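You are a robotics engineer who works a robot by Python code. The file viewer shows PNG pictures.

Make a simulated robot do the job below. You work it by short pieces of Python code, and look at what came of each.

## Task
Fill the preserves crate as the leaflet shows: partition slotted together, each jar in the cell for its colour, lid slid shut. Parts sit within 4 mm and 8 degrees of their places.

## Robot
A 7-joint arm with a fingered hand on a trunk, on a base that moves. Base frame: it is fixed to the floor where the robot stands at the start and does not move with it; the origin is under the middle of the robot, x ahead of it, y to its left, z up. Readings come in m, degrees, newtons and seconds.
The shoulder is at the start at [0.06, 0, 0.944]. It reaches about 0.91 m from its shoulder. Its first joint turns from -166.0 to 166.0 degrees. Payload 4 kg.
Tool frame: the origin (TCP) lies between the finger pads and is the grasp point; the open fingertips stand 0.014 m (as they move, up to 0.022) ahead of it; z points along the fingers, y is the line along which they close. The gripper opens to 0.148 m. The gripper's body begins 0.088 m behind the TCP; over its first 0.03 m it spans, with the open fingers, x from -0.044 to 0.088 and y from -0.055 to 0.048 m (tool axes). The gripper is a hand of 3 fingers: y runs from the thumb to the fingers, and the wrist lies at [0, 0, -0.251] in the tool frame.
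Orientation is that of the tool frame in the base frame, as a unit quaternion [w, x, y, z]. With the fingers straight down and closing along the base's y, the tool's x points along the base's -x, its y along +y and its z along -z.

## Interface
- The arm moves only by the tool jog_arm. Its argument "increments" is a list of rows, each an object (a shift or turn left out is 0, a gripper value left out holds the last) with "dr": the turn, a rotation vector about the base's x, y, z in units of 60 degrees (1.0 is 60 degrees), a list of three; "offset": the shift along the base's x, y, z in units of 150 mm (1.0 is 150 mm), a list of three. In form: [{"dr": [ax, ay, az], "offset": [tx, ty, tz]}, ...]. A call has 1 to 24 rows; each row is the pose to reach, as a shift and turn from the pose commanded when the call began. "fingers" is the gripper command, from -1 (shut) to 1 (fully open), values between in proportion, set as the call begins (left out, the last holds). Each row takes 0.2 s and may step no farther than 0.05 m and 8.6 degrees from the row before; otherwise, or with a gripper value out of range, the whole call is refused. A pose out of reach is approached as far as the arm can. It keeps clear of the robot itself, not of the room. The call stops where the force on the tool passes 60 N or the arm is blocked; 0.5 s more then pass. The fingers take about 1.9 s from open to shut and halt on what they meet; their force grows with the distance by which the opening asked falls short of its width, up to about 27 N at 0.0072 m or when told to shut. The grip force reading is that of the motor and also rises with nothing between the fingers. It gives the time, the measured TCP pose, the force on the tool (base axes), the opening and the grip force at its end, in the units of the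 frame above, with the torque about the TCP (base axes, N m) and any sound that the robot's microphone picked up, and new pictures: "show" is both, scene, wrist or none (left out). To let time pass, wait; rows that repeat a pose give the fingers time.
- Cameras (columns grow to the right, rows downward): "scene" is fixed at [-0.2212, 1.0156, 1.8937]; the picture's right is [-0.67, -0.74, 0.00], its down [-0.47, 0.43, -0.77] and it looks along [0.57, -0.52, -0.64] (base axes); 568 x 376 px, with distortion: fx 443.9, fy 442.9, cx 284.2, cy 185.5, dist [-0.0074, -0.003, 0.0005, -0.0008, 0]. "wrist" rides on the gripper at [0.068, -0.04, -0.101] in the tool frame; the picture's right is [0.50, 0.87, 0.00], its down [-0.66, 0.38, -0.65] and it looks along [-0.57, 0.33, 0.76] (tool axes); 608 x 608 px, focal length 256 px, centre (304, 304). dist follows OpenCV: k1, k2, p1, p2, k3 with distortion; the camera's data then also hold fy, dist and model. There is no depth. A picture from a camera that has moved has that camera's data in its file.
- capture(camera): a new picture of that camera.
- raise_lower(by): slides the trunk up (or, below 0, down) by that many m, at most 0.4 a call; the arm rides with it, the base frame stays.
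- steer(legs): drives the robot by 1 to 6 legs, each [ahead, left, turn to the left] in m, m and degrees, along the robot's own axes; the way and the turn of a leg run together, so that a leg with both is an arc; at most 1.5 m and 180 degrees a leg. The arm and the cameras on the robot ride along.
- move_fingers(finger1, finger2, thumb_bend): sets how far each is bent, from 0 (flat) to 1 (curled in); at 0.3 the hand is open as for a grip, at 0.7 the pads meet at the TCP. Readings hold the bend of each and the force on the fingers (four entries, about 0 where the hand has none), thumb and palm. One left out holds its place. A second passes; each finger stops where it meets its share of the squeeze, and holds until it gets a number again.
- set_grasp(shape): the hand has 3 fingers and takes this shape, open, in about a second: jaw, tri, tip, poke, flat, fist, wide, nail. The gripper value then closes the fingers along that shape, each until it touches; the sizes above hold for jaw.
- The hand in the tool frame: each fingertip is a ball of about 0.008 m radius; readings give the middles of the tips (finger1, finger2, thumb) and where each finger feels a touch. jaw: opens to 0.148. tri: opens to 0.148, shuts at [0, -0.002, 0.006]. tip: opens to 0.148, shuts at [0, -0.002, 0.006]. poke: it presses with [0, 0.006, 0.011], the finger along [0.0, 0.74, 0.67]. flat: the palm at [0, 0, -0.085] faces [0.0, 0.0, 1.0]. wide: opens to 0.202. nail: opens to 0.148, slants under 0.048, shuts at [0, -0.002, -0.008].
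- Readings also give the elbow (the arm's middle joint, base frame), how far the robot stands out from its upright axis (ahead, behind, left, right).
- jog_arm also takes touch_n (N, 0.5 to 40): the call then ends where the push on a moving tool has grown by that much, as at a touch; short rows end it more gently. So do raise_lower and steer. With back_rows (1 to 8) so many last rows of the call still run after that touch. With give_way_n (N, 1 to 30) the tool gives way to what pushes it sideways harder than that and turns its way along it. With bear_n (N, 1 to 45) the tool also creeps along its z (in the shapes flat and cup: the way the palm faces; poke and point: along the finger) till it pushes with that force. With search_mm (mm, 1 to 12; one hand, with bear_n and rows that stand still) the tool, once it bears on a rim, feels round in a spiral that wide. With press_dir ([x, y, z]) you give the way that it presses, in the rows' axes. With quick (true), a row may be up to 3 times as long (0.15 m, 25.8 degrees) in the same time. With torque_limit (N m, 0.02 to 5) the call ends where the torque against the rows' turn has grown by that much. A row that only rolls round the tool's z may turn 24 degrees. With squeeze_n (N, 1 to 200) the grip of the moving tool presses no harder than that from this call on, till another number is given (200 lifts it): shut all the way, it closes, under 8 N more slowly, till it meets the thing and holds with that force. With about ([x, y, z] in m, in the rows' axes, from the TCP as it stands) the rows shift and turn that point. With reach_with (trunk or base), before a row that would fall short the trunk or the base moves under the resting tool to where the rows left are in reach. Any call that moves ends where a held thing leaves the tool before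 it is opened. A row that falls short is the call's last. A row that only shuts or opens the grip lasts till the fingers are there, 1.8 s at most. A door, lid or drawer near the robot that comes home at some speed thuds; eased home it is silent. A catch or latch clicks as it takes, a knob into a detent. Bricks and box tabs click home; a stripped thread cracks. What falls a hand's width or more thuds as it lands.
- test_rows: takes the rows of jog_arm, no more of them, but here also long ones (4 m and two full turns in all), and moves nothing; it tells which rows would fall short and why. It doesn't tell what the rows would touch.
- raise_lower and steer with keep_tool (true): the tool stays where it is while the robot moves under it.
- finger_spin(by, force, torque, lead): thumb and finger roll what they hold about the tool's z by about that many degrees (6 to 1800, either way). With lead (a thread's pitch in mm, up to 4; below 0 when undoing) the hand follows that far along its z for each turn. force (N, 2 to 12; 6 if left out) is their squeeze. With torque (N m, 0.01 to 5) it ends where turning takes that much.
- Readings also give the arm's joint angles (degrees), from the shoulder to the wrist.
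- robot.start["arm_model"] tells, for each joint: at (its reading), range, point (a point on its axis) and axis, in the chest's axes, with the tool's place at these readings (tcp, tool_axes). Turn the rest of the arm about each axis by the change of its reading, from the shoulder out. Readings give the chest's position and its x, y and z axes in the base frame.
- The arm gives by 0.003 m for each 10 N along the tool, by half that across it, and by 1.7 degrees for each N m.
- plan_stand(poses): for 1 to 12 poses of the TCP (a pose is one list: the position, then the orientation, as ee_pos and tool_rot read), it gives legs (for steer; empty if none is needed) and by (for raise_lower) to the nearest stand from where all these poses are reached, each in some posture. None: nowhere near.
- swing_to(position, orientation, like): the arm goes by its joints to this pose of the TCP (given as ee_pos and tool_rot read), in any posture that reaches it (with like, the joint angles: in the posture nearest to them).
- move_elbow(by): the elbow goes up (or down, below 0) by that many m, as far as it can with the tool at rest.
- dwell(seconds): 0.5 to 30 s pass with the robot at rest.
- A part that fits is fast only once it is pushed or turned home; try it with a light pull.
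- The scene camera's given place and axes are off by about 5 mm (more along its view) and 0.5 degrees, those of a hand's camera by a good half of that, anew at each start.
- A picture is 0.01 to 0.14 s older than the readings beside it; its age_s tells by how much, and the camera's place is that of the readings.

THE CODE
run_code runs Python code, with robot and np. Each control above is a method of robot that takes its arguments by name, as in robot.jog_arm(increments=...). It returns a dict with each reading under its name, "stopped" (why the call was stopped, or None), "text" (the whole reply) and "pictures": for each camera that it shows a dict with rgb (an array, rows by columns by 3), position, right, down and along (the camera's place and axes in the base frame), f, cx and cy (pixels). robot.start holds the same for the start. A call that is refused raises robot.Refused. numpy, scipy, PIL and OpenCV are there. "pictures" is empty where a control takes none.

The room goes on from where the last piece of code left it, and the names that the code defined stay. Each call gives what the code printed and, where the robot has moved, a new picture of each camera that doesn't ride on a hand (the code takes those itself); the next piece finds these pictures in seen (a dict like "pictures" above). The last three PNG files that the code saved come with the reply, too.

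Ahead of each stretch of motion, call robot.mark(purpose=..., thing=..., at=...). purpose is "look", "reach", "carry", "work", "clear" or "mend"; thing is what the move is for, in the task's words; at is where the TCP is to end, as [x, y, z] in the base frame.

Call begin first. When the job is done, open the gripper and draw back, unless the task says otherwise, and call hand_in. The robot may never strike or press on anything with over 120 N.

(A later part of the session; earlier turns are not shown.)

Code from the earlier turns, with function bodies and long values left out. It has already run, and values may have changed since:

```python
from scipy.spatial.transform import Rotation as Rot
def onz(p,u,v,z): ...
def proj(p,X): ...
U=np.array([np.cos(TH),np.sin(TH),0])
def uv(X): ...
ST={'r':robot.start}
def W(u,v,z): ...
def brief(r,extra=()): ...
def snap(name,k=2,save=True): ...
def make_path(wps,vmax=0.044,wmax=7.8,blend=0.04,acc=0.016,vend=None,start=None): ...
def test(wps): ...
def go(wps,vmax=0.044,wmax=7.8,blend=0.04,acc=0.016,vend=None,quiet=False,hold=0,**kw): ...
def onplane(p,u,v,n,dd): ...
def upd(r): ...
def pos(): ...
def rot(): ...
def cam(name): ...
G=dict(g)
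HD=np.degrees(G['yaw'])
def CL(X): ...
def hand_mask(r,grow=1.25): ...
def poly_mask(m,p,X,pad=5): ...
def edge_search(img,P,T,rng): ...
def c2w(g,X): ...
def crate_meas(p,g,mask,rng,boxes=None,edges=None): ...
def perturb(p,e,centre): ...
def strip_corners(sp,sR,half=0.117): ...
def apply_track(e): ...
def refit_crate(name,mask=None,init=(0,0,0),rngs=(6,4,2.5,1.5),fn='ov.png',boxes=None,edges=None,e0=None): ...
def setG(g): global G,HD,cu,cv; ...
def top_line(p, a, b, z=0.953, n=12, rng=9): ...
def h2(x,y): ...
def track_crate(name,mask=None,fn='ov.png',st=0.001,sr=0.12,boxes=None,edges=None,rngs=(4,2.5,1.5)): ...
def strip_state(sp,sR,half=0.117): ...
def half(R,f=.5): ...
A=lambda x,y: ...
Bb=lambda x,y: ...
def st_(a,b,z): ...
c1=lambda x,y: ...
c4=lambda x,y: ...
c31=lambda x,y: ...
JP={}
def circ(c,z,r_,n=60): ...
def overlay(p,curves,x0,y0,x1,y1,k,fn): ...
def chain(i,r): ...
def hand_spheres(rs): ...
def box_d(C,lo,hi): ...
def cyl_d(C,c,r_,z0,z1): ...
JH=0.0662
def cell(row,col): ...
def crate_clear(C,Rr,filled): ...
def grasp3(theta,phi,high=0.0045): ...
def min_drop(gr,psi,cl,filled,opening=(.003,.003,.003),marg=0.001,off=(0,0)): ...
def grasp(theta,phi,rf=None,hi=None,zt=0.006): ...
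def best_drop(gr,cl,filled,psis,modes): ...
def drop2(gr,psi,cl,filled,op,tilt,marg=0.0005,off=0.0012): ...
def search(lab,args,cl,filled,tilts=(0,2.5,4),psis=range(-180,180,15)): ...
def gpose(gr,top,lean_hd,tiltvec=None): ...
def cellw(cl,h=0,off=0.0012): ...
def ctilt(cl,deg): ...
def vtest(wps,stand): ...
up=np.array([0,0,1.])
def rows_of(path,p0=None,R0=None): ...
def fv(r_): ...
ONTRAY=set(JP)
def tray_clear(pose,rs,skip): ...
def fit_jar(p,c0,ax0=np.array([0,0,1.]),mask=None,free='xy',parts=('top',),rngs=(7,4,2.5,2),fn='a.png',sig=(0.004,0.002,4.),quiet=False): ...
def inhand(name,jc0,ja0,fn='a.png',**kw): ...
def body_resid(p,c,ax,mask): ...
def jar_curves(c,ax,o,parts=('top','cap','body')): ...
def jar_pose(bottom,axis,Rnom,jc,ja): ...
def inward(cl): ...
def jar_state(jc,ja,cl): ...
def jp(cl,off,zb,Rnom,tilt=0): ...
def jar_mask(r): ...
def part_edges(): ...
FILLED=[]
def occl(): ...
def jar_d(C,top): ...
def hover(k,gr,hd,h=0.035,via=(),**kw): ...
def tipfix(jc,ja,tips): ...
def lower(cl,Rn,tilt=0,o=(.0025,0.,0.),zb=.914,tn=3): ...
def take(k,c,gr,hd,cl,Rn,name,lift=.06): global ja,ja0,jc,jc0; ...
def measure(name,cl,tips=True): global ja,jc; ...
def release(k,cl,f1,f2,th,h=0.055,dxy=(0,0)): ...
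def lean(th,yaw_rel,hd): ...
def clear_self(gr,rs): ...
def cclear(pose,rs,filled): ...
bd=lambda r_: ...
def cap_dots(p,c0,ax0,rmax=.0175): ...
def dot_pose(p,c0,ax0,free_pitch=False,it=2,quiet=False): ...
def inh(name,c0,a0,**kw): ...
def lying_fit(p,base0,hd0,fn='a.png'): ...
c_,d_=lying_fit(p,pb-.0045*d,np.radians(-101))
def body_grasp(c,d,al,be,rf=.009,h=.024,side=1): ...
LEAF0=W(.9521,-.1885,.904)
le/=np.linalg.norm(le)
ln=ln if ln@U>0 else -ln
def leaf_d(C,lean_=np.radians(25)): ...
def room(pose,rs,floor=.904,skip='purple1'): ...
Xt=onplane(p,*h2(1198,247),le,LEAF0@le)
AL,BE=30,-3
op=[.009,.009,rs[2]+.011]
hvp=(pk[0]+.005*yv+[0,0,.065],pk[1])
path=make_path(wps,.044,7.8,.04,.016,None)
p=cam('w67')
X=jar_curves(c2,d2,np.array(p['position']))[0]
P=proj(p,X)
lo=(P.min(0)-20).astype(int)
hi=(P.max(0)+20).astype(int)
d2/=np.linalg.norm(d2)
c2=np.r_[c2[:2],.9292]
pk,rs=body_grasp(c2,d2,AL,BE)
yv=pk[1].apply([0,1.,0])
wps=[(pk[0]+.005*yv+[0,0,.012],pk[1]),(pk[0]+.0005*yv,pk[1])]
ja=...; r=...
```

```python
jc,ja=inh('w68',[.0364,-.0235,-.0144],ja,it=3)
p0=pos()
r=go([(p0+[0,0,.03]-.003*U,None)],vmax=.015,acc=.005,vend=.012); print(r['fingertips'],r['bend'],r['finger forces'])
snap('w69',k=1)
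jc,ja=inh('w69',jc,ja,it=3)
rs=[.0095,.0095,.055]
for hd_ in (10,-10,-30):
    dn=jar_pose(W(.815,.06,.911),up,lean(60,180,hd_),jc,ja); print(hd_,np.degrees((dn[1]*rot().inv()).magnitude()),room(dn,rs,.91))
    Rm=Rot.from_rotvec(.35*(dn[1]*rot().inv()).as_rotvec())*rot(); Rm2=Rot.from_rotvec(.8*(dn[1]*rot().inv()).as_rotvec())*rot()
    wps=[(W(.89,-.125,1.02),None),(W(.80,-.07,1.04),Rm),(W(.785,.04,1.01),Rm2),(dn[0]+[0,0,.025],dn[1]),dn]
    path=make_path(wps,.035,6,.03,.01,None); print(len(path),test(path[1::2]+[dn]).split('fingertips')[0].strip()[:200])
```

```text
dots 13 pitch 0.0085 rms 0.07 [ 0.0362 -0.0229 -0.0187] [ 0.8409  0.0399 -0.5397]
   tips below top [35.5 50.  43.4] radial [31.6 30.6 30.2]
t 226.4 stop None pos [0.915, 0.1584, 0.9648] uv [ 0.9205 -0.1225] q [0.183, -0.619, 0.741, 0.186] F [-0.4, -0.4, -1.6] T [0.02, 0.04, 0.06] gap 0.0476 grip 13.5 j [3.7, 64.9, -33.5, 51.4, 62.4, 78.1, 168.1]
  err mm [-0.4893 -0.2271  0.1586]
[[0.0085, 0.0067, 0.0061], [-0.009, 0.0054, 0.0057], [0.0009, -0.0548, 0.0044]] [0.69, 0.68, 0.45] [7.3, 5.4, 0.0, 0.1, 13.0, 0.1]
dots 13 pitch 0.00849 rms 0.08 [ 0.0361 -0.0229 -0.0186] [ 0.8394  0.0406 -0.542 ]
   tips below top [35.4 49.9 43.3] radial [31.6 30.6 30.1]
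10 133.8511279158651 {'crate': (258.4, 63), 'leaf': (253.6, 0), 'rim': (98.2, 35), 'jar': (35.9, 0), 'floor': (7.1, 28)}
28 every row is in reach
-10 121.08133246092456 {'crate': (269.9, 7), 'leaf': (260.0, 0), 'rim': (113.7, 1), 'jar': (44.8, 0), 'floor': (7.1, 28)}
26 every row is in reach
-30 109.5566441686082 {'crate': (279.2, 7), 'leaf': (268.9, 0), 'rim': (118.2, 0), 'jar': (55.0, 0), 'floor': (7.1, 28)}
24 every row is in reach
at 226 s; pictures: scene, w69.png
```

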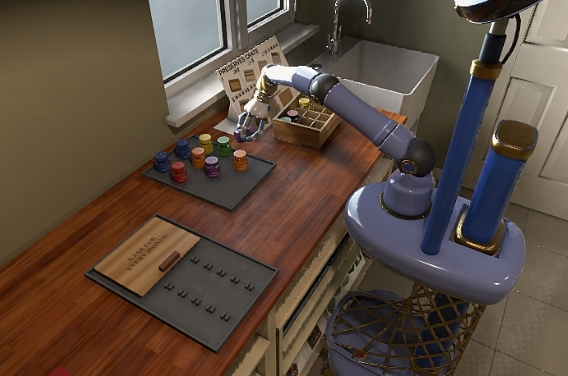

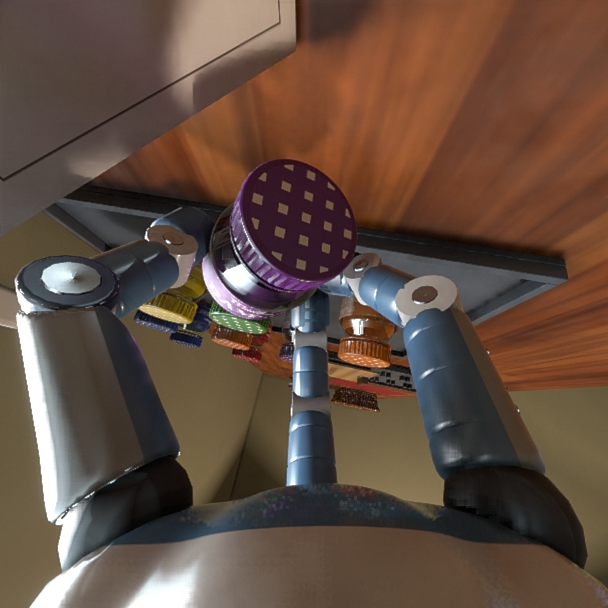

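```python
print(uv(onz(cam('w67'),*h2(1118,447),.916)),uv(onz(cam('w67'),*h2(1113,418),.904)),uv(onz(cam('w67'),*h2(1090,463),.916)),uv(onz(cam('w66'),*h2(100,1020),.916)),uv(onz(cam('w66'),*h2(100,990),.916)))
def jar_low(pose):
    a=pose[1].apply(ja); c=pose[0]+pose[1].apply(jc); S=np.array([c-h*a for h in (.015,.033,.05)]); 
    return round(float(min((jar_d(S,JP[k])-.031).min() for k in ONTRAY if k!='purple1'))*1000,1),round(float(S[:,2].min()-.031),3)
SET=W(.835,.075,.910)
dn=jar_pose(SET+[0,0,.0005],up,lean(60,180,-30),jc,ja)
dR=(dn[1]*rot().inv()).as_rotvec(); Rf=lambda f: Rot.from_rotvec(f*dR)*rot()
wps=[(W(.895,-.125,1.025),Rf(.05)),(W(.815,-.07,1.035),Rf(.45)),(W(.79,.035,1.005),Rf(.85)),(dn[0]+[0,0,.012],dn[1])]
path=make_path(wps,.035,6,.03,.01,None)
for q_ in path[1::2]+[dn]: print(uv(q_[0]),round(q_[0][2],3),room(q_,rs,.91),jar_low(q_))
C,Rr=hand_spheres(rs); C=dn[0]+dn[1].apply(C); print([(round(float(x@U),3),round(float(x[2]-r_),4)) for x,r_ in zip(C,Rr) if x[2]-r_<.925])
print(len(path),test(path[1::2]+[dn]).split('fingertips')[0])
```

```text
[ 0.7681 -0.0957] [ 0.768  -0.0956] [ 0.7695 -0.087 ] [ 0.7642 -0.0328] [ 0.7741 -0.0286]
[ 0.9104 -0.1236] 0.989 {'crate': (40.1, 64), 'leaf': (40.6, 51), 'rim': (62.9, 0), 'jar': (59.4, 21), 'floor': (63.9, 0)} (29.1, 0.953)
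[ 0.8882 -0.1202] 1.025 {'crate': (83.1, 64), 'leaf': (74.2, 43), 'rim': (95.3, 0), 'jar': (76.2, 42), 'floor': (100.0, 0)} (50.4, 0.99)
[ 0.8671 -0.1058] 1.028 {'crate': (109.5, 64), 'leaf': (102.6, 42), 'rim': (95.7, 0), 'jar': (71.0, 21), 'floor': (103.6, 0)} (56.4, 0.993)
[ 0.846  -0.0913] 1.031 {'crate': (128.8, 14), 'leaf': (131.6, 42), 'rim': (97.5, 0), 'jar': (65.2, 21), 'floor': (107.2, 0)} (42.9, 0.996)
[ 0.8249 -0.0768] 1.034 {'crate': (148.5, 11), 'leaf': (161.1, 42), 'rim': (101.1, 0), 'jar': (66.1, 21), 'floor': (109.9, 21)} (35.8, 0.999)
[ 0.8115 -0.0553] 1.031 {'crate': (171.4, 8), 'leaf': (189.1, 42), 'rim': (102.3, 0), 'jar': (55.3, 42), 'floor': (105.7, 21)} (25.8, 0.995)
[ 0.8049 -0.0276] 1.023 {'crate': (198.9, 7), 'leaf': (217.3, 42), 'rim': (105.5, 0), 'jar': (45.4, 42), 'floor': (96.8, 21)} (14.7, 0.987)
[0.7983 0.    ] 1.015 {'crate': (227.6, 7), 'leaf': (246.8, 42), 'rim': (115.1, 0), 'jar': (39.1, 42), 'floor': (88.3, 21)} (14.6, 0.978)
[0.7922 0.0275] 1.006 {'crate': (257.1, 7), 'leaf': (271.9, 0), 'rim': (129.6, 0), 'jar': (52.7, 42), 'floor': (79.6, 21)} (28.2, 0.968)
[0.8026 0.0486] 0.976 {'crate': (278.6, 7), 'leaf': (273.7, 0), 'rim': (132.0, 0), 'jar': (54.6, 0), 'floor': (47.1, 28)} (33.2, 0.936)
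[0.8128 0.0597] 0.953 {'crate': (291.0, 7), 'leaf': (272.7, 0), 'rim': (134.7, 0), 'jar': (47.2, 42), 'floor': (22.2, 28)} (36.3, 0.911)
[0.8143 0.0613] 0.937 {'crate': (292.8, 7), 'leaf': (270.9, 0), 'rim': (132.9, 0), 'jar': (46.7, 42), 'floor': (6.6, 28)} (37.2, 0.896)
[(0.811, 0.9208), (0.808, 0.9202), (0.804, 0.9196), (0.801, 0.919), (0.798, 0.9184), (0.794, 0.9178), (0.791, 0.9172), (0.788, 0.9166), (0.784, 0.9171), (0.78, 0.9176), (0.776, 0.918), (0.772, 0.9185), (0.768, 0.9189), (0.765, 0.9194), (0.761, 0.9199), (0.757, 0.9247)]
23 every row is in reach
at 226 s; pictures: scene
```

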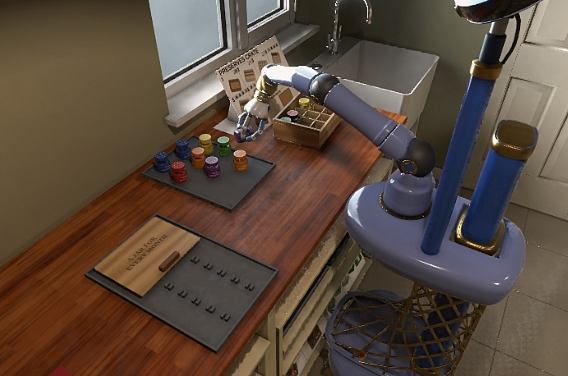

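```python
SET=W(.85,.085,.910)
dn=jar_pose(SET+[0,0,-.001],up,lean(60,180,-30),jc,ja)
dR=(dn[1]*rot().inv()).as_rotvec(); R_0=rot(); Rf=lambda f: Rot.from_rotvec(f*dR)*R_0
wps=[(W(.895,-.125,1.025),Rf(.05)),(W(.815,-.07,1.04),Rf(.45)),(W(.795,.045,1.01),Rf(.88)),(dn[0]+[0,0,.014],dn[1])]
print(room(dn,rs,.91),jar_low(dn))
robot.mark(purpose='mend',thing='purple jar',at=[float(a) for a in dn[0]])
r=go(wps,vmax=.035,wmax=6,blend=.03,acc=.01,vend=.005); print(r['finger forces'])
snap('w70',k=1)
if not r['stopped']:
    jc,ja=inh('w70',jc,ja,it=3)
    t,R=ST['best']; print('bottom',t+R.apply(jc-JH*ja),'axis',R.apply(ja))
    dn=jar_pose(SET+[0,0,-.002],up,dn[1],jc,ja)
    r=go([dn],vmax=.004,acc=.004,touch_n=2.5); print(r['finger forces'])
    snap('w71')
    jc,ja=inh('w71',jc,ja,it=3)
    t,R=ST['best']; print('bottom',t+R.apply(jc-JH*ja),'axis',R.apply(ja))
```

```text
{'crate': (301.7, 7), 'leaf': (272.7, 0), 'rim': (142.5, 0), 'jar': (36.8, 42), 'floor': (5.1, 28)} (27.7, 0.894)
t 231.5 stop None pos [0.7709, 0.3175, 0.9489] uv [0.8306 0.0724] q [0.145, 0.849, -0.215, 0.461] F [0.4, 1.2, -1.2] T [-0.03, 0.05, 0.0] gap 0.0475 grip 13.2 j [-78.9, 83.7, -74.3, 94.1, 28.4, 35.4, 157.9]
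  err mm [1.2335 1.4287 0.0185]
[8.0, 5.3, 0.0, 0.1, 13.4, 0.0]
dots 13 pitch 0.0085 rms 0.07 [ 0.0349 -0.0228 -0.0195] [ 0.8224  0.0474 -0.5669]
   tips below top [35. 50. 43.] radial [30.8 31.  30. ]
bottom [0.7877 0.3364 0.9224] axis [-0.034   0.0194  0.9992]
t 233.2 stop stopped in row 5: the force on the tool changed by as much as was asked; the commanded pose now lies on the row's line, as far along as the tool got pos [0.7688, 0.3162, 0.9383] uv [0.8282 0.0718] q [0.138, 0.859, -0.216, 0.444] F [0.7, -0.4, -1.2] T [-0.08, -0.01, -0.02] gap 0.0475 grip 12.9 j [-77.9, 82.6, -72.5, 94.4, 29.3, 34.6, 156.8]
  err mm [-0.4079 -0.1909  2.6307]
[8.0, 5.2, 0.0, 0.1, 13.3, 0.0]
dots 13 pitch 0.0085 rms 0.07 [ 0.0348 -0.023  -0.0195] [ 0.8191  0.0434 -0.572 ]
   tips below top [35.1 50.1 42.9] radial [30.7 30.9 30. ]
bottom [0.7854 0.335  0.9107] axis [-0.003   0.0032  1.    ]
at 233 s; pictures: scene, w70.png, w71.png
```

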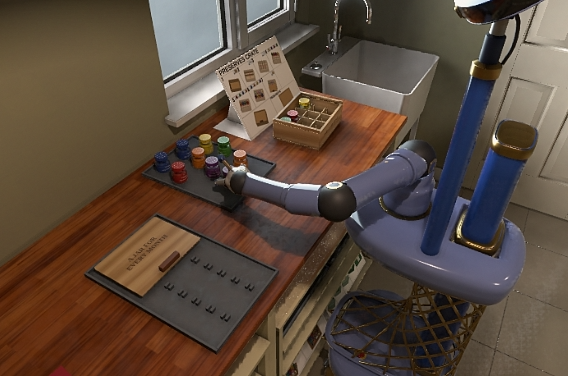

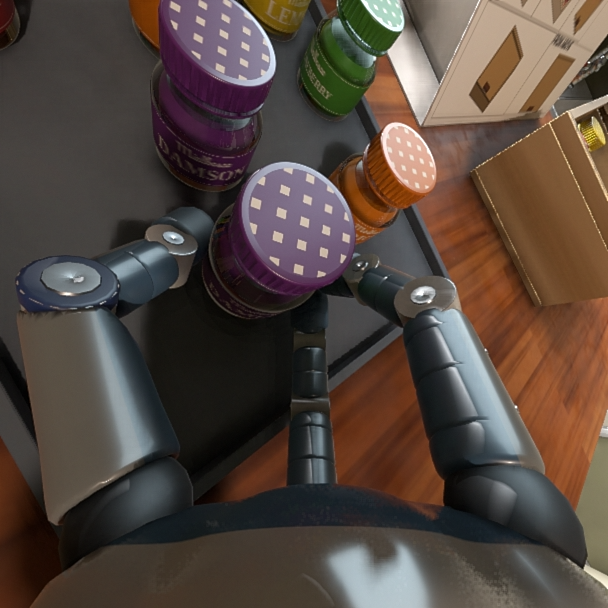

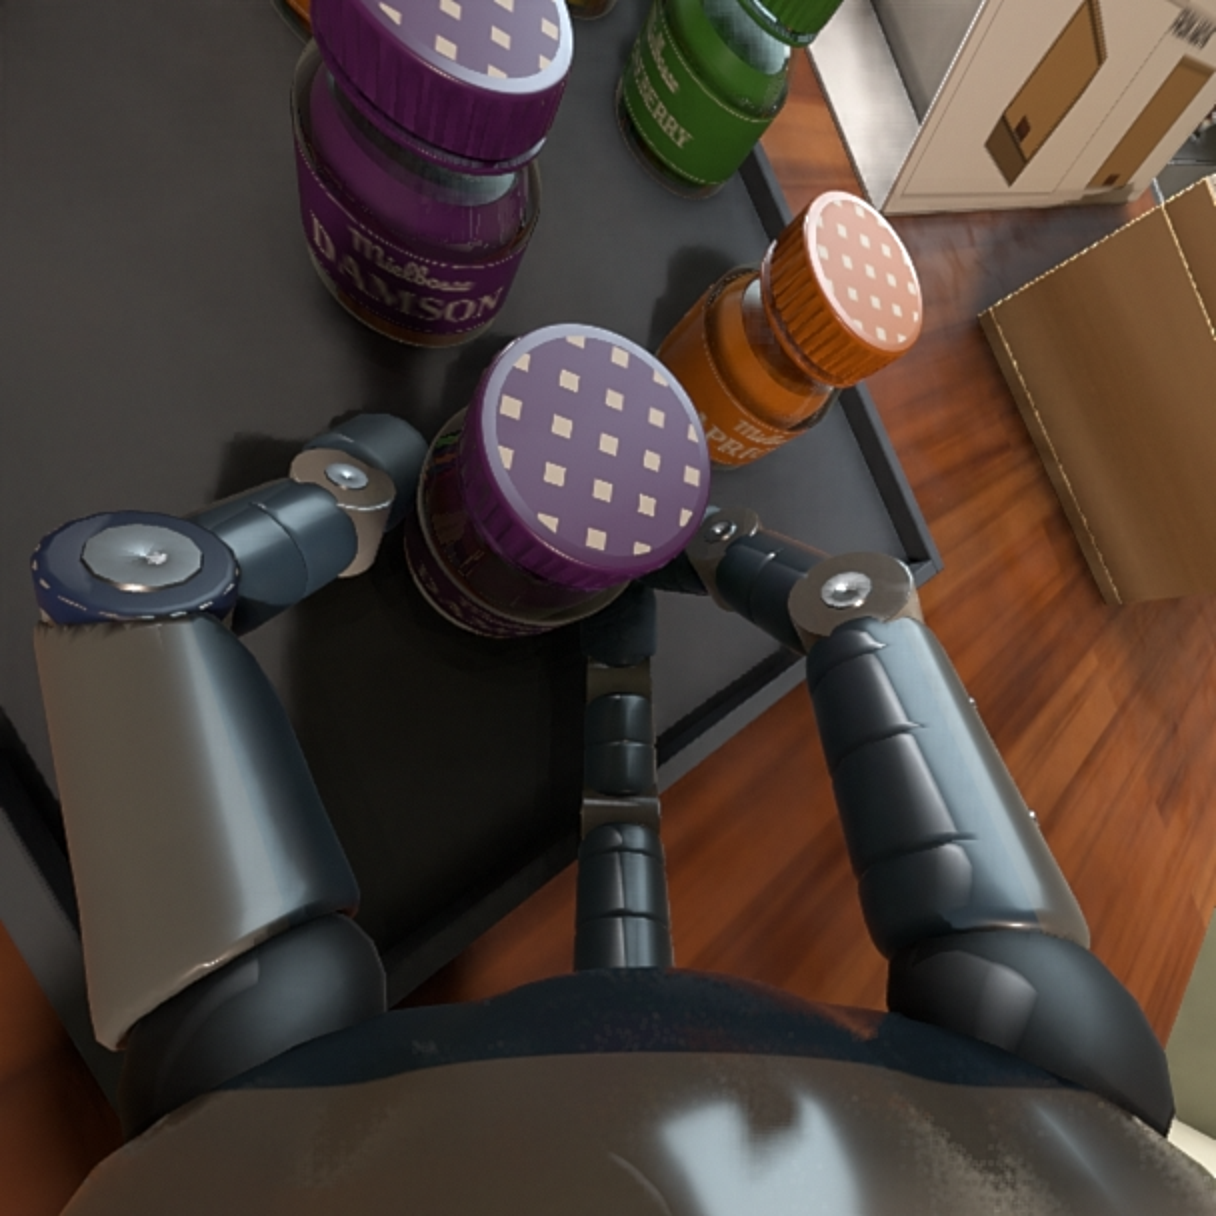

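```python
t,R=ST['best']; JP['purple1']=np.r_[(t+R.apply(jc))[:2],.9762]; print(uv(JP['purple1']))
cl=(0,2)
for th,phi in ((8,150),(6,150),(8,-90)):
    g=grasp(th,phi)
    for ps in (-5,0,5):
        pl=gpose(g,cellw(cl,0,0.0005),HD+ps); print(th,phi,ps,cclear(pl,g[2],FILLED),cclear(pl,np.array(g[2])+.002,FILLED))
g=grasp(8,150); pk=gpose(g,JP['purple1'],HD-10); p0=pos(); R0=rot(); yv=R0.apply([0,1.,0])
wps=[(p0+.005*yv+[0,0,.004],R0),(p0+.005*yv-.01*R0.apply([0,0,1.])+[0,0,.075],R0),(pk[0]+[0,0,.05],pk[1]),(pk[0]+[0,0,.035],pk[1])]
path=make_path(wps,.044,7.8,.02,.012,None)
for q_ in path: print(uv(q_[0]),round(q_[0][2],3),room(q_,[.009,.009,.071],.91,None)['jar'],room(q_,[.035]*3,.91,None)['jar'])
pl=gpose(g,cellw(cl,0,0.0005),HD)
print(test(path+[pk,(pk[0]+[0,0,.1],pk[1]),(pl[0]+[0,0,.1],pl[1]),pl]).split('fingertips')[0])
```

```text
[0.8495 0.085 ]
8 150 -5 [3.2, 7.6, 2.2, 69.6] [2.3, 7.3, 1.3, 69.6]
8 150 0 [0.8, 7.6, 4.8, 69.6] [0.1, 7.3, 4.1, 69.6]
8 150 5 [-2.3, 7.6, 5.4, 69.6] [-3.1, 7.3, 4.1, 69.6]
6 150 -5 [3.0, 8.3, 1.1, 68.1] [2.0, 8.1, 0.3, 68.1]
6 150 0 [0.0, 8.3, 3.7, 68.1] [-0.7, 8.1, 3.0, 68.1]
6 150 5 [-3.1, 8.3, 5.2, 68.1] [-3.9, 8.1, 4.1, 68.1]
8 -90 -5 [-2.3, 3.2, 7.6, 69.6] [-3.1, 2.3, 7.3, 69.6]
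8 -90 0 [0.8, 0.8, 7.6, 69.6] [0.1, 0.1, 7.3, 69.6]
8 -90 5 [3.2, -2.3, 7.6, 69.6] [2.3, -3.1, 7.3, 69.6]
[0.825  0.0678] 0.945 (1.4, 0) (-14.3, 42)
[0.8235 0.0695] 0.967 (5.6, 0) (-21.1, 42)
[0.8212 0.0722] 1.0 (13.0, 21) (12.0, 42)
[0.8222 0.0747] 1.02 (29.4, 21) (28.2, 21)
[0.8267 0.0765] 1.021 (29.4, 21) (27.4, 21)
[0.8311 0.0782] 1.022 (30.1, 21) (27.4, 21)
[0.8355 0.08  ] 1.023 (31.5, 21) (28.2, 21)
[0.8399 0.0817] 1.024 (33.2, 21) (29.9, 21)
[0.8443 0.0835] 1.025 (34.9, 21) (32.2, 21)
[0.8474 0.0847] 1.026 (36.2, 21) (34.3, 21)
[0.8485 0.0851] 1.019 (28.8, 21) (27.7, 21)
[0.8485 0.0851] 1.012 (21.7, 21) (21.2, 21)
would fall short: row 15 (row 15: the arm is stretched; short by 0.008 m and 0.0 degrees; another posture of the arm reaches the last pose; with reach_with the robot looks for a place from which the rows are in reach)
at 233 s; pictures: scene
```

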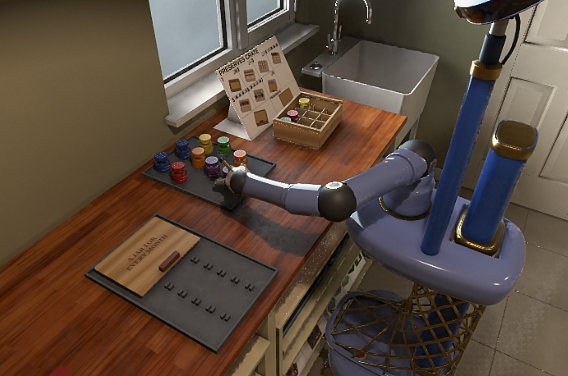

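```python
g=grasp(10,150); hdp=HD-10; pk=gpose(g,JP['purple1'],hdp)
print([ (ps,cclear(gpose(g,cellw(cl,0,0.0005),HD+ps),g[2],FILLED)) for ps in (-6,-3,0)])
robot.mark(purpose='mend',thing='purple jar',at=[float(a) for a in pk[0]])
r=upd(robot.move_fingers(finger1=.695,finger2=.695,thumb_bend=.37)); print(r['fingertips'],r['finger forces'])
r=go([(p0+.006*yv+[0,0,.003],R0),(p0+.006*yv-.01*R0.apply([0,0,1.])+[0,0,.07],R0)],vmax=.03,acc=.007,blend=.006,vend=.02)
if not r['stopped']:
    r=go([(pk[0]+[0,0,.048],pk[1]),(pk[0]+[0,0,.035],pk[1])],blend=.02,fingers=fv(.036),squeeze_n=10,hold=1)
    snap('w72')
    c,ax=dot_pose(cam('w72'),JP['purple1'],up)
    pl=gpose(g,cellw(cl,0,0.0005),HD-3)
    print(test([pk,(pk[0]+[0,0,.1],pk[1]),(pl[0]+[0,0,.1],pl[1]),pl]).split('fingertips')[0],ST['r']['elbow'])
```

```text
[(-6, [3.0, 6.7, 2.6, 70.9]), (-3, [3.7, 6.7, 4.1, 71.0]), (0, [1.7, 6.7, 5.7, 71.0])]
[[0.0077, 0.008, 0.0051], [-0.0086, 0.0045, 0.0062], [-0.0002, -0.0719, 0.0043]] [0.0, 0.1, 0.0, 0.1, 0.0, 0.0]
t 236.4 stop None pos [0.7588, 0.3137, 1.0122] uv [0.8179 0.0724] q [0.137, 0.859, -0.216, 0.444] F [-0.1, 0.1, 0.7] T [-0.01, 0.02, 0.0] gap 0.0619 grip 0.0 j [-81.0, 75.1, -77.8, 97.3, 26.1, 38.1, 152.3]
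  err mm [-0.2653 -0.5237 -2.3299]
t 238.5 stop None pos [0.784, 0.3354, 1.0127] uv [0.8484 0.0856] q [-0.025, 0.983, -0.162, 0.082] F [-0.2, 0.3, 0.2] T [0.04, -0.03, 0.02] gap 0.0565 grip 0.1 j [-44.3, 49.5, -49.9, 77.9, 38.2, 60.1, 117.2]
  err mm [0.1863 0.1651 1.2464]
dots 13 pitch 0.00851 rms 0.06 [0.7899 0.338  0.9768] [-0.0052 -0.0004  1.    ]
every row is in reach
 [0.4345, 0.2612, 1.3458]
at 239 s; pictures: scene, w72.png
```

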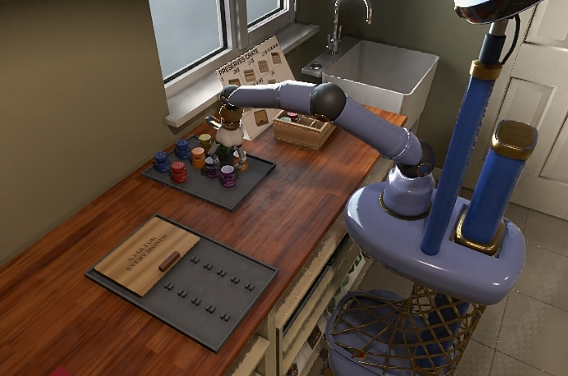

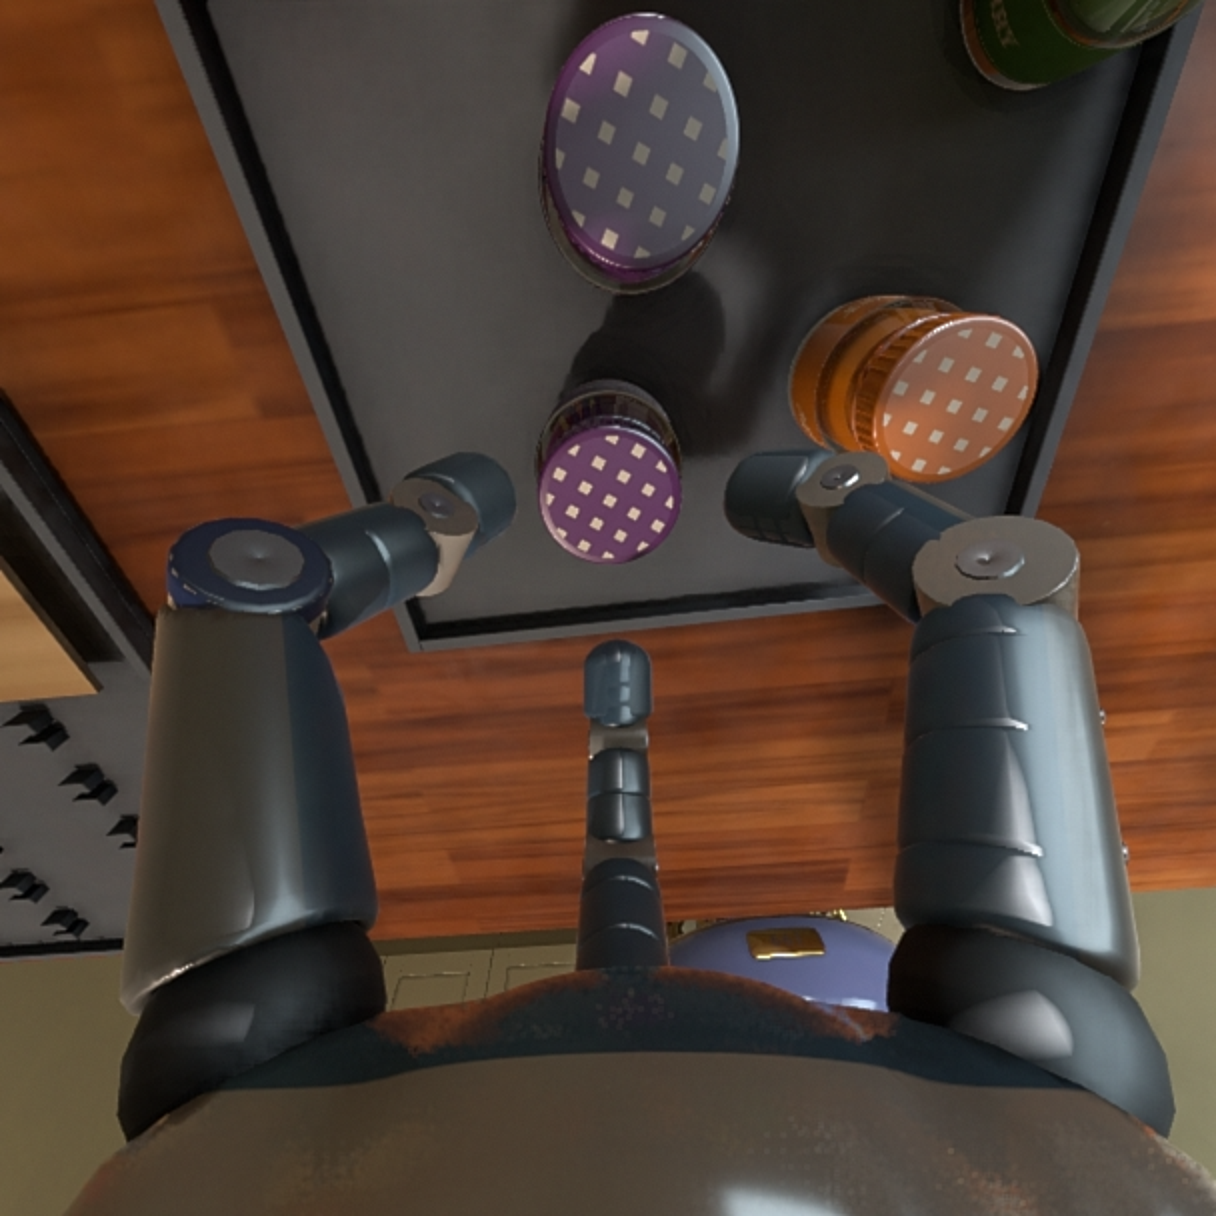

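```python
def measure(name,cl,k=2):
    global jc,ja
    snap(name,k=k)
    jc,ja=inh(name,jc,ja,it=3)
    e,pp=track_crate(name,jar_mask(ST['r']),boxes=occl(),edges=part_edges()); apply_track(e); jar_state(jc,ja,cl); return e
Rn=gpose(g,np.zeros(3),HD-3)[1]; c=np.r_[c[:2],.9765]
if take('purple1',c,g,hdp,cl,Rn,'w73'):
    hv=jp(cl,0.003,1.008,Rn,0.7); p0=pos()
    wps=[(np.r_[p0[:2],1.075],None),(np.r_[(hv[0]+(p0-hv[0])*.1)[:2],1.088],hv[1]),hv]
    tt=test(wps+[jp(cl,0,.914,Rn,.7)]).split('fingertips')[0]; print(tt)
    if 'every row' in tt:
        r=go(wps,blend=.02,hold=1)
        if not r['stopped']: measure('w73',cl,1)
```

```text
t 239.9 stop None pos [0.788, 0.3385, 0.9756] uv [0.8532 0.0874] q [-0.036, 0.983, -0.158, 0.082] F [0.3, 0.2, -0.1] T [0.03, 0.01, -0.04] gap 0.0565 grip 0.2 j [-42.7, 52.1, -47.0, 79.2, 40.7, 55.4, 115.1]
  err mm [-0.398   0.5792 -1.1549]
t 241.7 stop None pos [0.788, 0.3386, 0.9755] uv [0.8532 0.0875] q [-0.036, 0.983, -0.158, 0.082] F [1.1, -0.1, 0.9] T [-0.02, 0.02, 0.01] gap 0.0388 grip 7.2 j [-42.7, 52.0, -47.0, 79.2, 40.8, 55.5, 115.1]
[[0.024, 0.0155, 0.0061], [-0.0233, 0.0131, 0.0061], [-0.0001, -0.0272, 0.0064]] [0.59, 0.6, 0.6] [5.7, 6.0, 0.0, 0.0, 6.4, 0.0]
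[ 0.0019  0.     -0.0002] [ 0.1499 -0.0959 -0.984 ]
every row is in reach

t 245.5 stop None pos [0.926, -0.1352, 1.0738] uv [ 0.8432 -0.4059] q [-0.039, 0.99, -0.104, 0.087] F [0.0, 0.0, -1.2] T [-0.03, 0.0, -0.01] gap 0.0393 grip 10.3 j [23.3, 61.6, -41.0, 32.7, 43.1, 84.8, 74.6]
  err mm [-0.0752 -0.7656  0.4468]
dots 13 pitch 0.0085 rms 0.06 [ 0.0017  0.0002 -0.0013] [ 0.1238 -0.0907 -0.9882]
   tips below top [ 4.8 11.6  5.4] radial [26.9 26.7 28. ]
w73 hand is off from reading by (a,b,z) mm [ 0.85  0.08 -0.5 ] deg [ 0.06 -0.04  0.12] n 448 res {0: -0.4, 1: -0.0, 2: 0.2, 5: 0.0, 6: -0.3, 7: -0.3, 8: -0.3, 10: -0.6, 11: 0.5, 12: 0.2, 13: -0.4, 14: -0.2, 16: 0.3, 17: 0.7, 20: 0.4, 21: -0.0, 22: 0.2, 23: 0.1, 32: 0.2, 33: 0.5, 34: 0.2, 35: 0.2, 36: 0.8, 37: 1.0}
  jar top off mm [-3.7 -0.6] bottom off [-1.4 -1.8] above floor 94.3
at 245 s; pictures: scene, w73.png, ov.png
```

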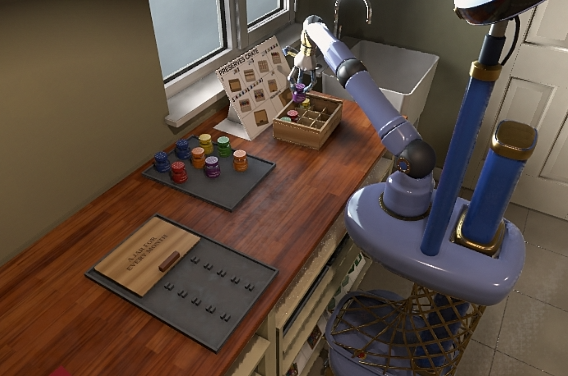

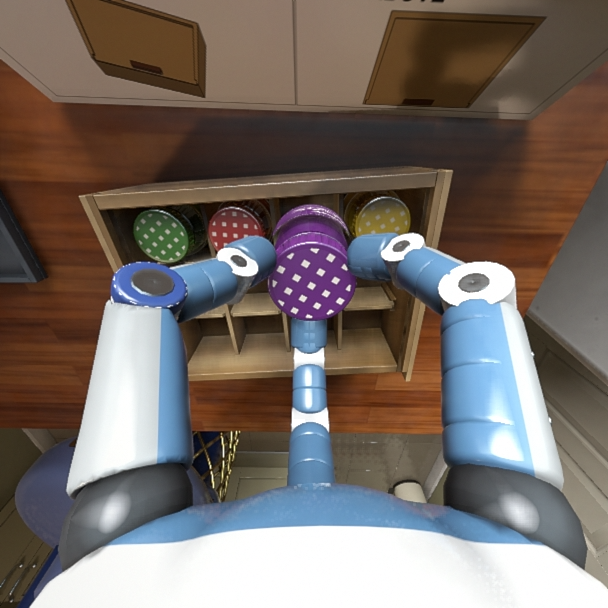

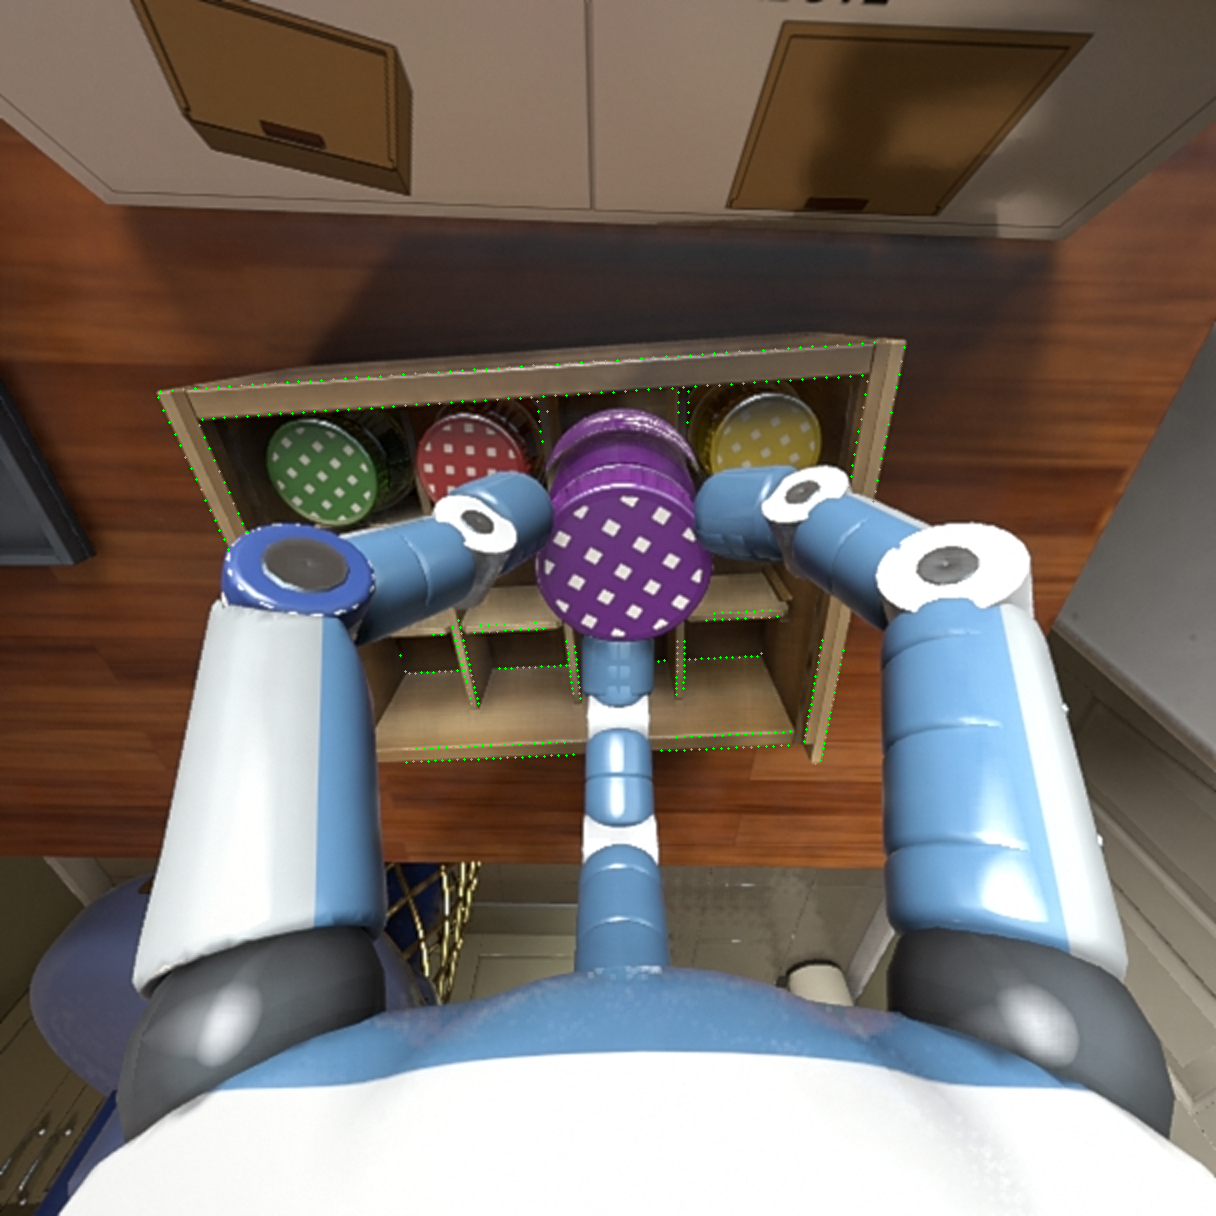

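```python
r=lower(cl,Rn,0.7)
snap('w74',k=1)
```

```text
t 250.3 stop stopped in row 20: the force on the tool changed by as much as was asked; the commanded pose now lies on the row's line, as far along as the tool got pos [0.9291, -0.1337, 0.9808] uv [ 0.8466 -0.4054] q [-0.044, 0.992, -0.1, 0.07] F [-0.1, -0.8, -1.2] T [-0.01, 0.06, -0.02] gap 0.0386 grip 10.1 j [21.8, 66.5, -38.5, 40.1, 43.3, 75.6, 71.1]
  err mm [ 0.0213 -0.3335  2.1397]
[9.2, 8.8, 0.0, 0.0, 9.4, 0.0] [[0.0254, 0.0139, 0.0044], [-0.0233, 0.0131, 0.0061], [-0.0001, -0.0272, 0.0064]]
  jar top off mm [-0.9 -0.3] bottom off [-0.2  0. ] above floor 1.4
at 250 s; pictures: scene, w74.png
```

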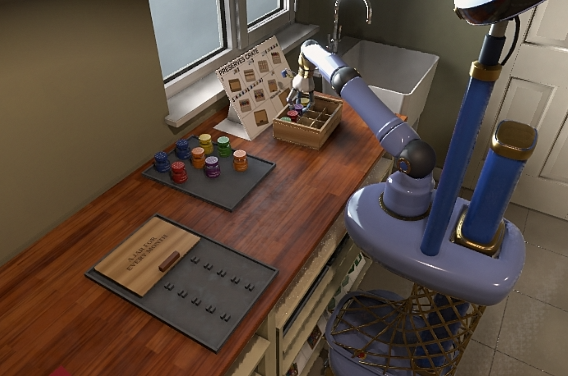

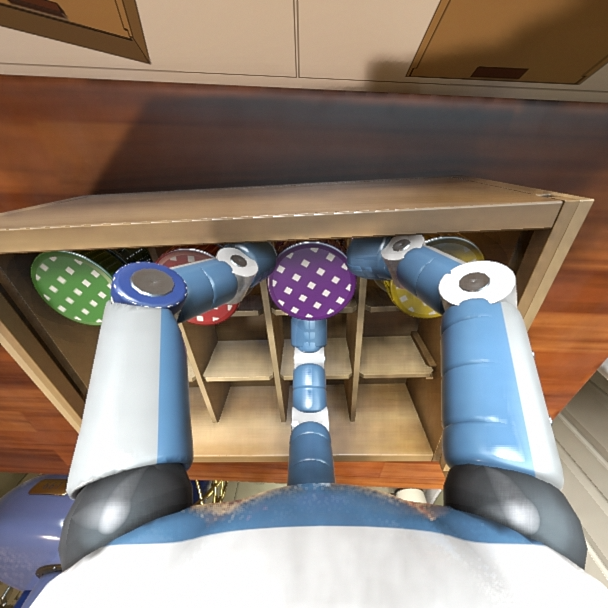

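```python
r=release('purple1',cl,.582,.56,.582)
snap('w75')
p=cam('w75')
e,pp=track_crate('w75',boxes=occl(),edges=part_edges(),fn=None)
for k in FILLED:
    try:
        c,ax=dot_pose(pp,cellw(k,0,0),up,quiet=True); print(k,((CL(c)-np.r_[cell(*k),G['Zf']+JH])*1000).round(1),np.degrees(np.arccos(ax[2])).round(1))
    except Exception as ex: print(k,'hidden')
print(ST['r']['elbow'])
```

```text
[[0.0276, 0.0159, 0.0056], [-0.0293, 0.0162, 0.0061], [0.0001, -0.0309, 0.006]] [0.2, 0.0, 0.0, 0.0, 0.0, 0.0] [0.6, 0.3, 0.4]
t 252.7 stop None pos [0.9273, -0.1321, 1.0342] uv [ 0.8454 -0.4034] q [-0.045, 0.991, -0.1, 0.071] F [-0.5, 0.2, 0.7] T [-0.03, 0.02, -0.01] gap 0.0375 grip 0.1 j [23.8, 64.6, -38.7, 32.9, 42.0, 82.8, 74.3]
  err mm [-0.834  -0.3939 -0.6704]
[0.0, 0.1, 0.1, 0.0, 0.0, 0.0]
w75 hand is off from reading by (a,b,z) mm [ 0.7   0.22 -1.35] deg [ 0.05 -0.07  0.05] n 440 res {0: -0.4, 1: 0.0, 5: -0.5, 6: -1.1, 7: -0.2, 10: -0.7, 11: 0.3, 12: 0.2, 13: -0.4, 14: -0.1, 16: 0.2, 17: 0.5, 18: 0.3, 19: 0.7, 20: 0.5, 21: -0.2, 22: 0.6, 23: -0.0, 32: 0.2, 33: 0.2, 34: -0.2, 35: -0.0, 36: 0.7, 37: 1.0}
(0, 0) [1.1 0.5 0.1] 0.3
(0, 1) hidden
(0, 3) hidden
(0, 2) [1.1 0.2 0.2] 0.4
[0.5903, -0.0255, 1.2605]
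at 253 s; pictures: scene, w75.png
```

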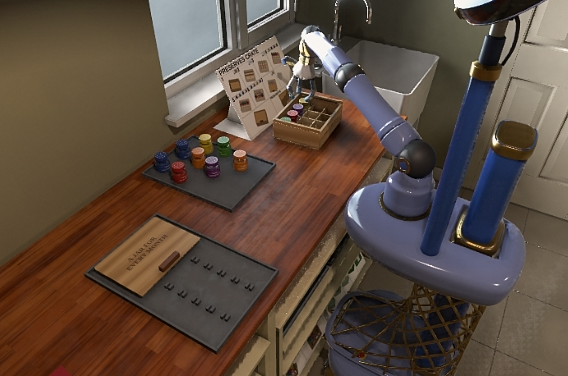

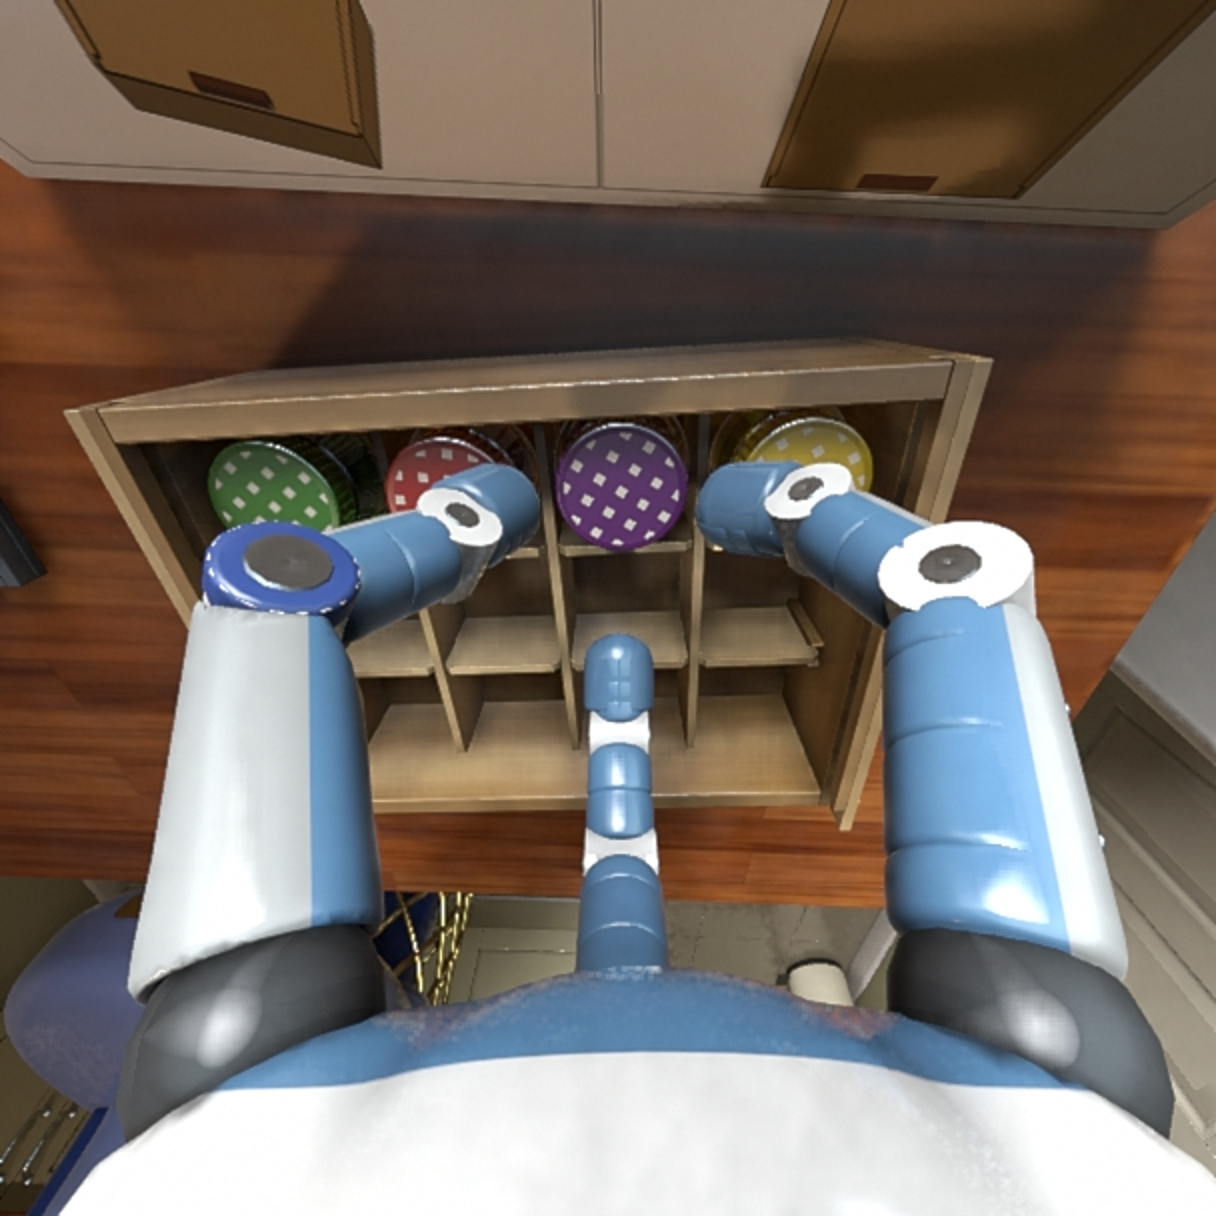

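```python
for k,n in (('orange2','w72'),('purple2','w72'),('orange1','w66'),('blue1','w60'),('yellow1','w60'),('red2','w56')):
    c,ax=dot_pose(cam(n),JP[k],up,quiet=True); print(k,uv(c),c[2].round(4)); JP[k]=np.r_[c[:2],.9762]
JP['green1']=W(.972,-.054,.9762)
SH=np.array([.2805,.035,1.1443])
def wr(pose): return np.linalg.norm(pose[0]+pose[1].apply([0,0,-.251])-SH)
def azj(k): d=JP[k]-SH; return np.degrees(np.arctan2(d[1],d[0]))
def minlean(k,phi,rf):
    for th in np.arange(0,60,1.):
        g=grasp(th,phi,rf); hd=azj(k)
        if rf: hd-=np.degrees(np.arctan2(.022,.75))*(1 if phi==180 else -1)
        pk=gpose(g,JP[k],hd)
        if wr(pk)<.658: return th,round(hd,1),tray_clear(pk,np.array(g[2])+([.007]*3 if rf is None else [0,0,.01]),k)
for k in sorted(ONTRAY): print(k,'tri',minlean(k,-90,None),'T',minlean(k,180,.0075))
```

```text
orange2 [ 0.8711 -0.012 ] 0.9769
purple2 [0.9339 0.0707] 0.977
orange1 [1.0068 0.0506] 0.9785
blue1 [1.0921 0.0361] 0.9756
yellow1 [ 1.0411 -0.0347] 0.9755
red2 [1.0168 0.1521] 0.9774
blue1 tri (np.float64(38.0), np.float64(23.5), {'orange1': -0.0095}) T (np.float64(39.0), np.float64(21.8), {'yellow1': -0.0042})
blue2 tri (np.float64(47.0), np.float64(30.1), {'red2': 0.0}) T (np.float64(49.0), np.float64(28.4), {})
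green1 tri (np.float64(10.0), np.float64(17.1), {}) T (np.float64(10.0), np.float64(15.4), {})
orange1 tri (np.float64(19.0), np.float64(25.3), {'purple2': 0.0036}) T (np.float64(19.0), np.float64(23.6), {})
orange2 tri (np.float64(0.0), np.float64(21.1), {}) T (np.float64(0.0), np.float64(19.4), {})
purple2 tri (np.float64(4.0), np.float64(27.9), {}) T (np.float64(4.0), np.float64(26.2), {})
red2 tri (np.float64(26.0), np.float64(32.7), {}) T (np.float64(26.0), np.float64(31.1), {})
yellow1 tri (np.float64(25.0), np.float64(18.6), {'green1': -0.0094}) T (np.float64(25.0), np.float64(16.9), {'green1': 0.0079})
at 253 s; pictures: none, as the robot has not moved
```

```python
def search2(lab,args,cl,filled,psis=range(-180,180,10),tilts=(0,2),top=6,modes=None):
    gr=grasp(*args); o=[]
    modes=modes or ({'th':(0,0,.004)} if len(args)>2 and args[2] else {'all':(.002,.002,.002)})
    for tl in tilts:
        for ps in psis:
            if wr(gpose(gr,cellw(cl,.09),HD+ps))>.66: continue
            for mn,op_ in modes.items(): o.append((round(drop2(gr,ps,cl,filled,op_,tl,off=.0005)*1000),ps,tl))
    o.sort(key=lambda a:(a[0],a[2],abs(a[1]))); seen_=[]; 
    for a in o:
        if a[1] not in [b[1] for b in seen_]: seen_.append(a)
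    print(lab,cl,seen_[:top])
B=[(0,i) for i in range(4)]; M=B+[(1,i) for i in range(4)]
search2('orange1 tri20',(20,150),(1,0),B,top=8)
search2('orange1 T20',(20,180,.0075),(1,0),B,top=8)
search2('orange2 tri8',(8,150),(1,0),B,top=8)
search2('red2 T27',(27,180,.0075),(1,3),B,top=10)
search2('red2 T27m',(27,0,.0075),(1,3),B,top=10)
search2('red2 tri27',(27,-90),(1,3),B,top=6)
search2('blue2 T52',(52,180,.0075),(1,1),B,top=8)
search2('blue2 T52 +left',(52,180,.0075),(1,1),B+[(1,0)],top=8)
search2('blue2 T52 +both',(52,180,.0075),(1,1),B+[(1,0),(1,2),(1,3)],top=8)
search2('green1 tri12 last',(12,-90),(1,2),B+[(1,0),(1,1),(1,3)],top=8)
```

```text
orange1 tri20 (1, 0) [(2, 80, 0), (2, 90, 0), (3, 70, 2), (3, 100, 2), (16, -20, 2), (17, 110, 2), (19, -160, 2), (23, -10, 2)]
orange1 T20 (1, 0) [(0, 50, 0), (0, 60, 0), (0, 70, 0), (0, 80, 0), (0, 90, 0), (8, 100, 0), (8, -70, 2), (11, -60, 2)]
orange2 tri8 (1, 0) [(0, 90, 2), (1, 80, 2), (13, -20, 2), (13, 100, 2), (17, -30, 2), (17, -150, 2), (17, -160, 2), (22, 70, 2)]
red2 T27 (1, 3) [(0, -80, 0), (0, -120, 0), (0, -70, 2), (4, -110, 0), (8, -100, 0), (10, -90, 0), (12, -60, 2), (20, -50, 2), (25, -40, 2), (27, -30, 2)]
red2 T27m (1, 3) [(0, -50, 0), (0, -60, 0), (0, -70, 0), (0, -80, 0), (0, -90, 0), (10, -100, 0), (28, -40, 2), (28, 40, 2), (30, 0, 2), (30, -10, 2)]
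red2 tri27 (1, 3) [(8, -80, 0), (8, -90, 0), (8, -100, 0), (9, -70, 2), (9, -110, 2), (21, 20, 2)]
blue2 T52 (1, 1) [(0, 0, 0), (0, 10, 0), (0, 20, 0), (0, 30, 0), (0, 40, 0), (0, 50, 0), (0, -60, 0), (0, -70, 0)]
blue2 T52 +left (1, 1) [(0, 10, 0), (0, 20, 0), (0, 30, 0), (0, 40, 0), (0, 50, 0), (0, -60, 0), (0, -70, 0), (6, -80, 0)]
blue2 T52 +both (1, 1) [(0, -60, 0), (0, -70, 0), (6, -80, 0), (7, -50, 0), (9, -20, 0), (11, -10, 0), (11, -40, 0), (12, 0, 0)]
green1 tri12 last (1, 2) [(0, 0, 0), (0, -10, 0), (0, 10, 0), (0, -120, 0), (0, -130, 0), (2, -40, 0), (2, 40, 0), (2, -50, 0)]
at 253 s; pictures: none, as the robot has not moved
```

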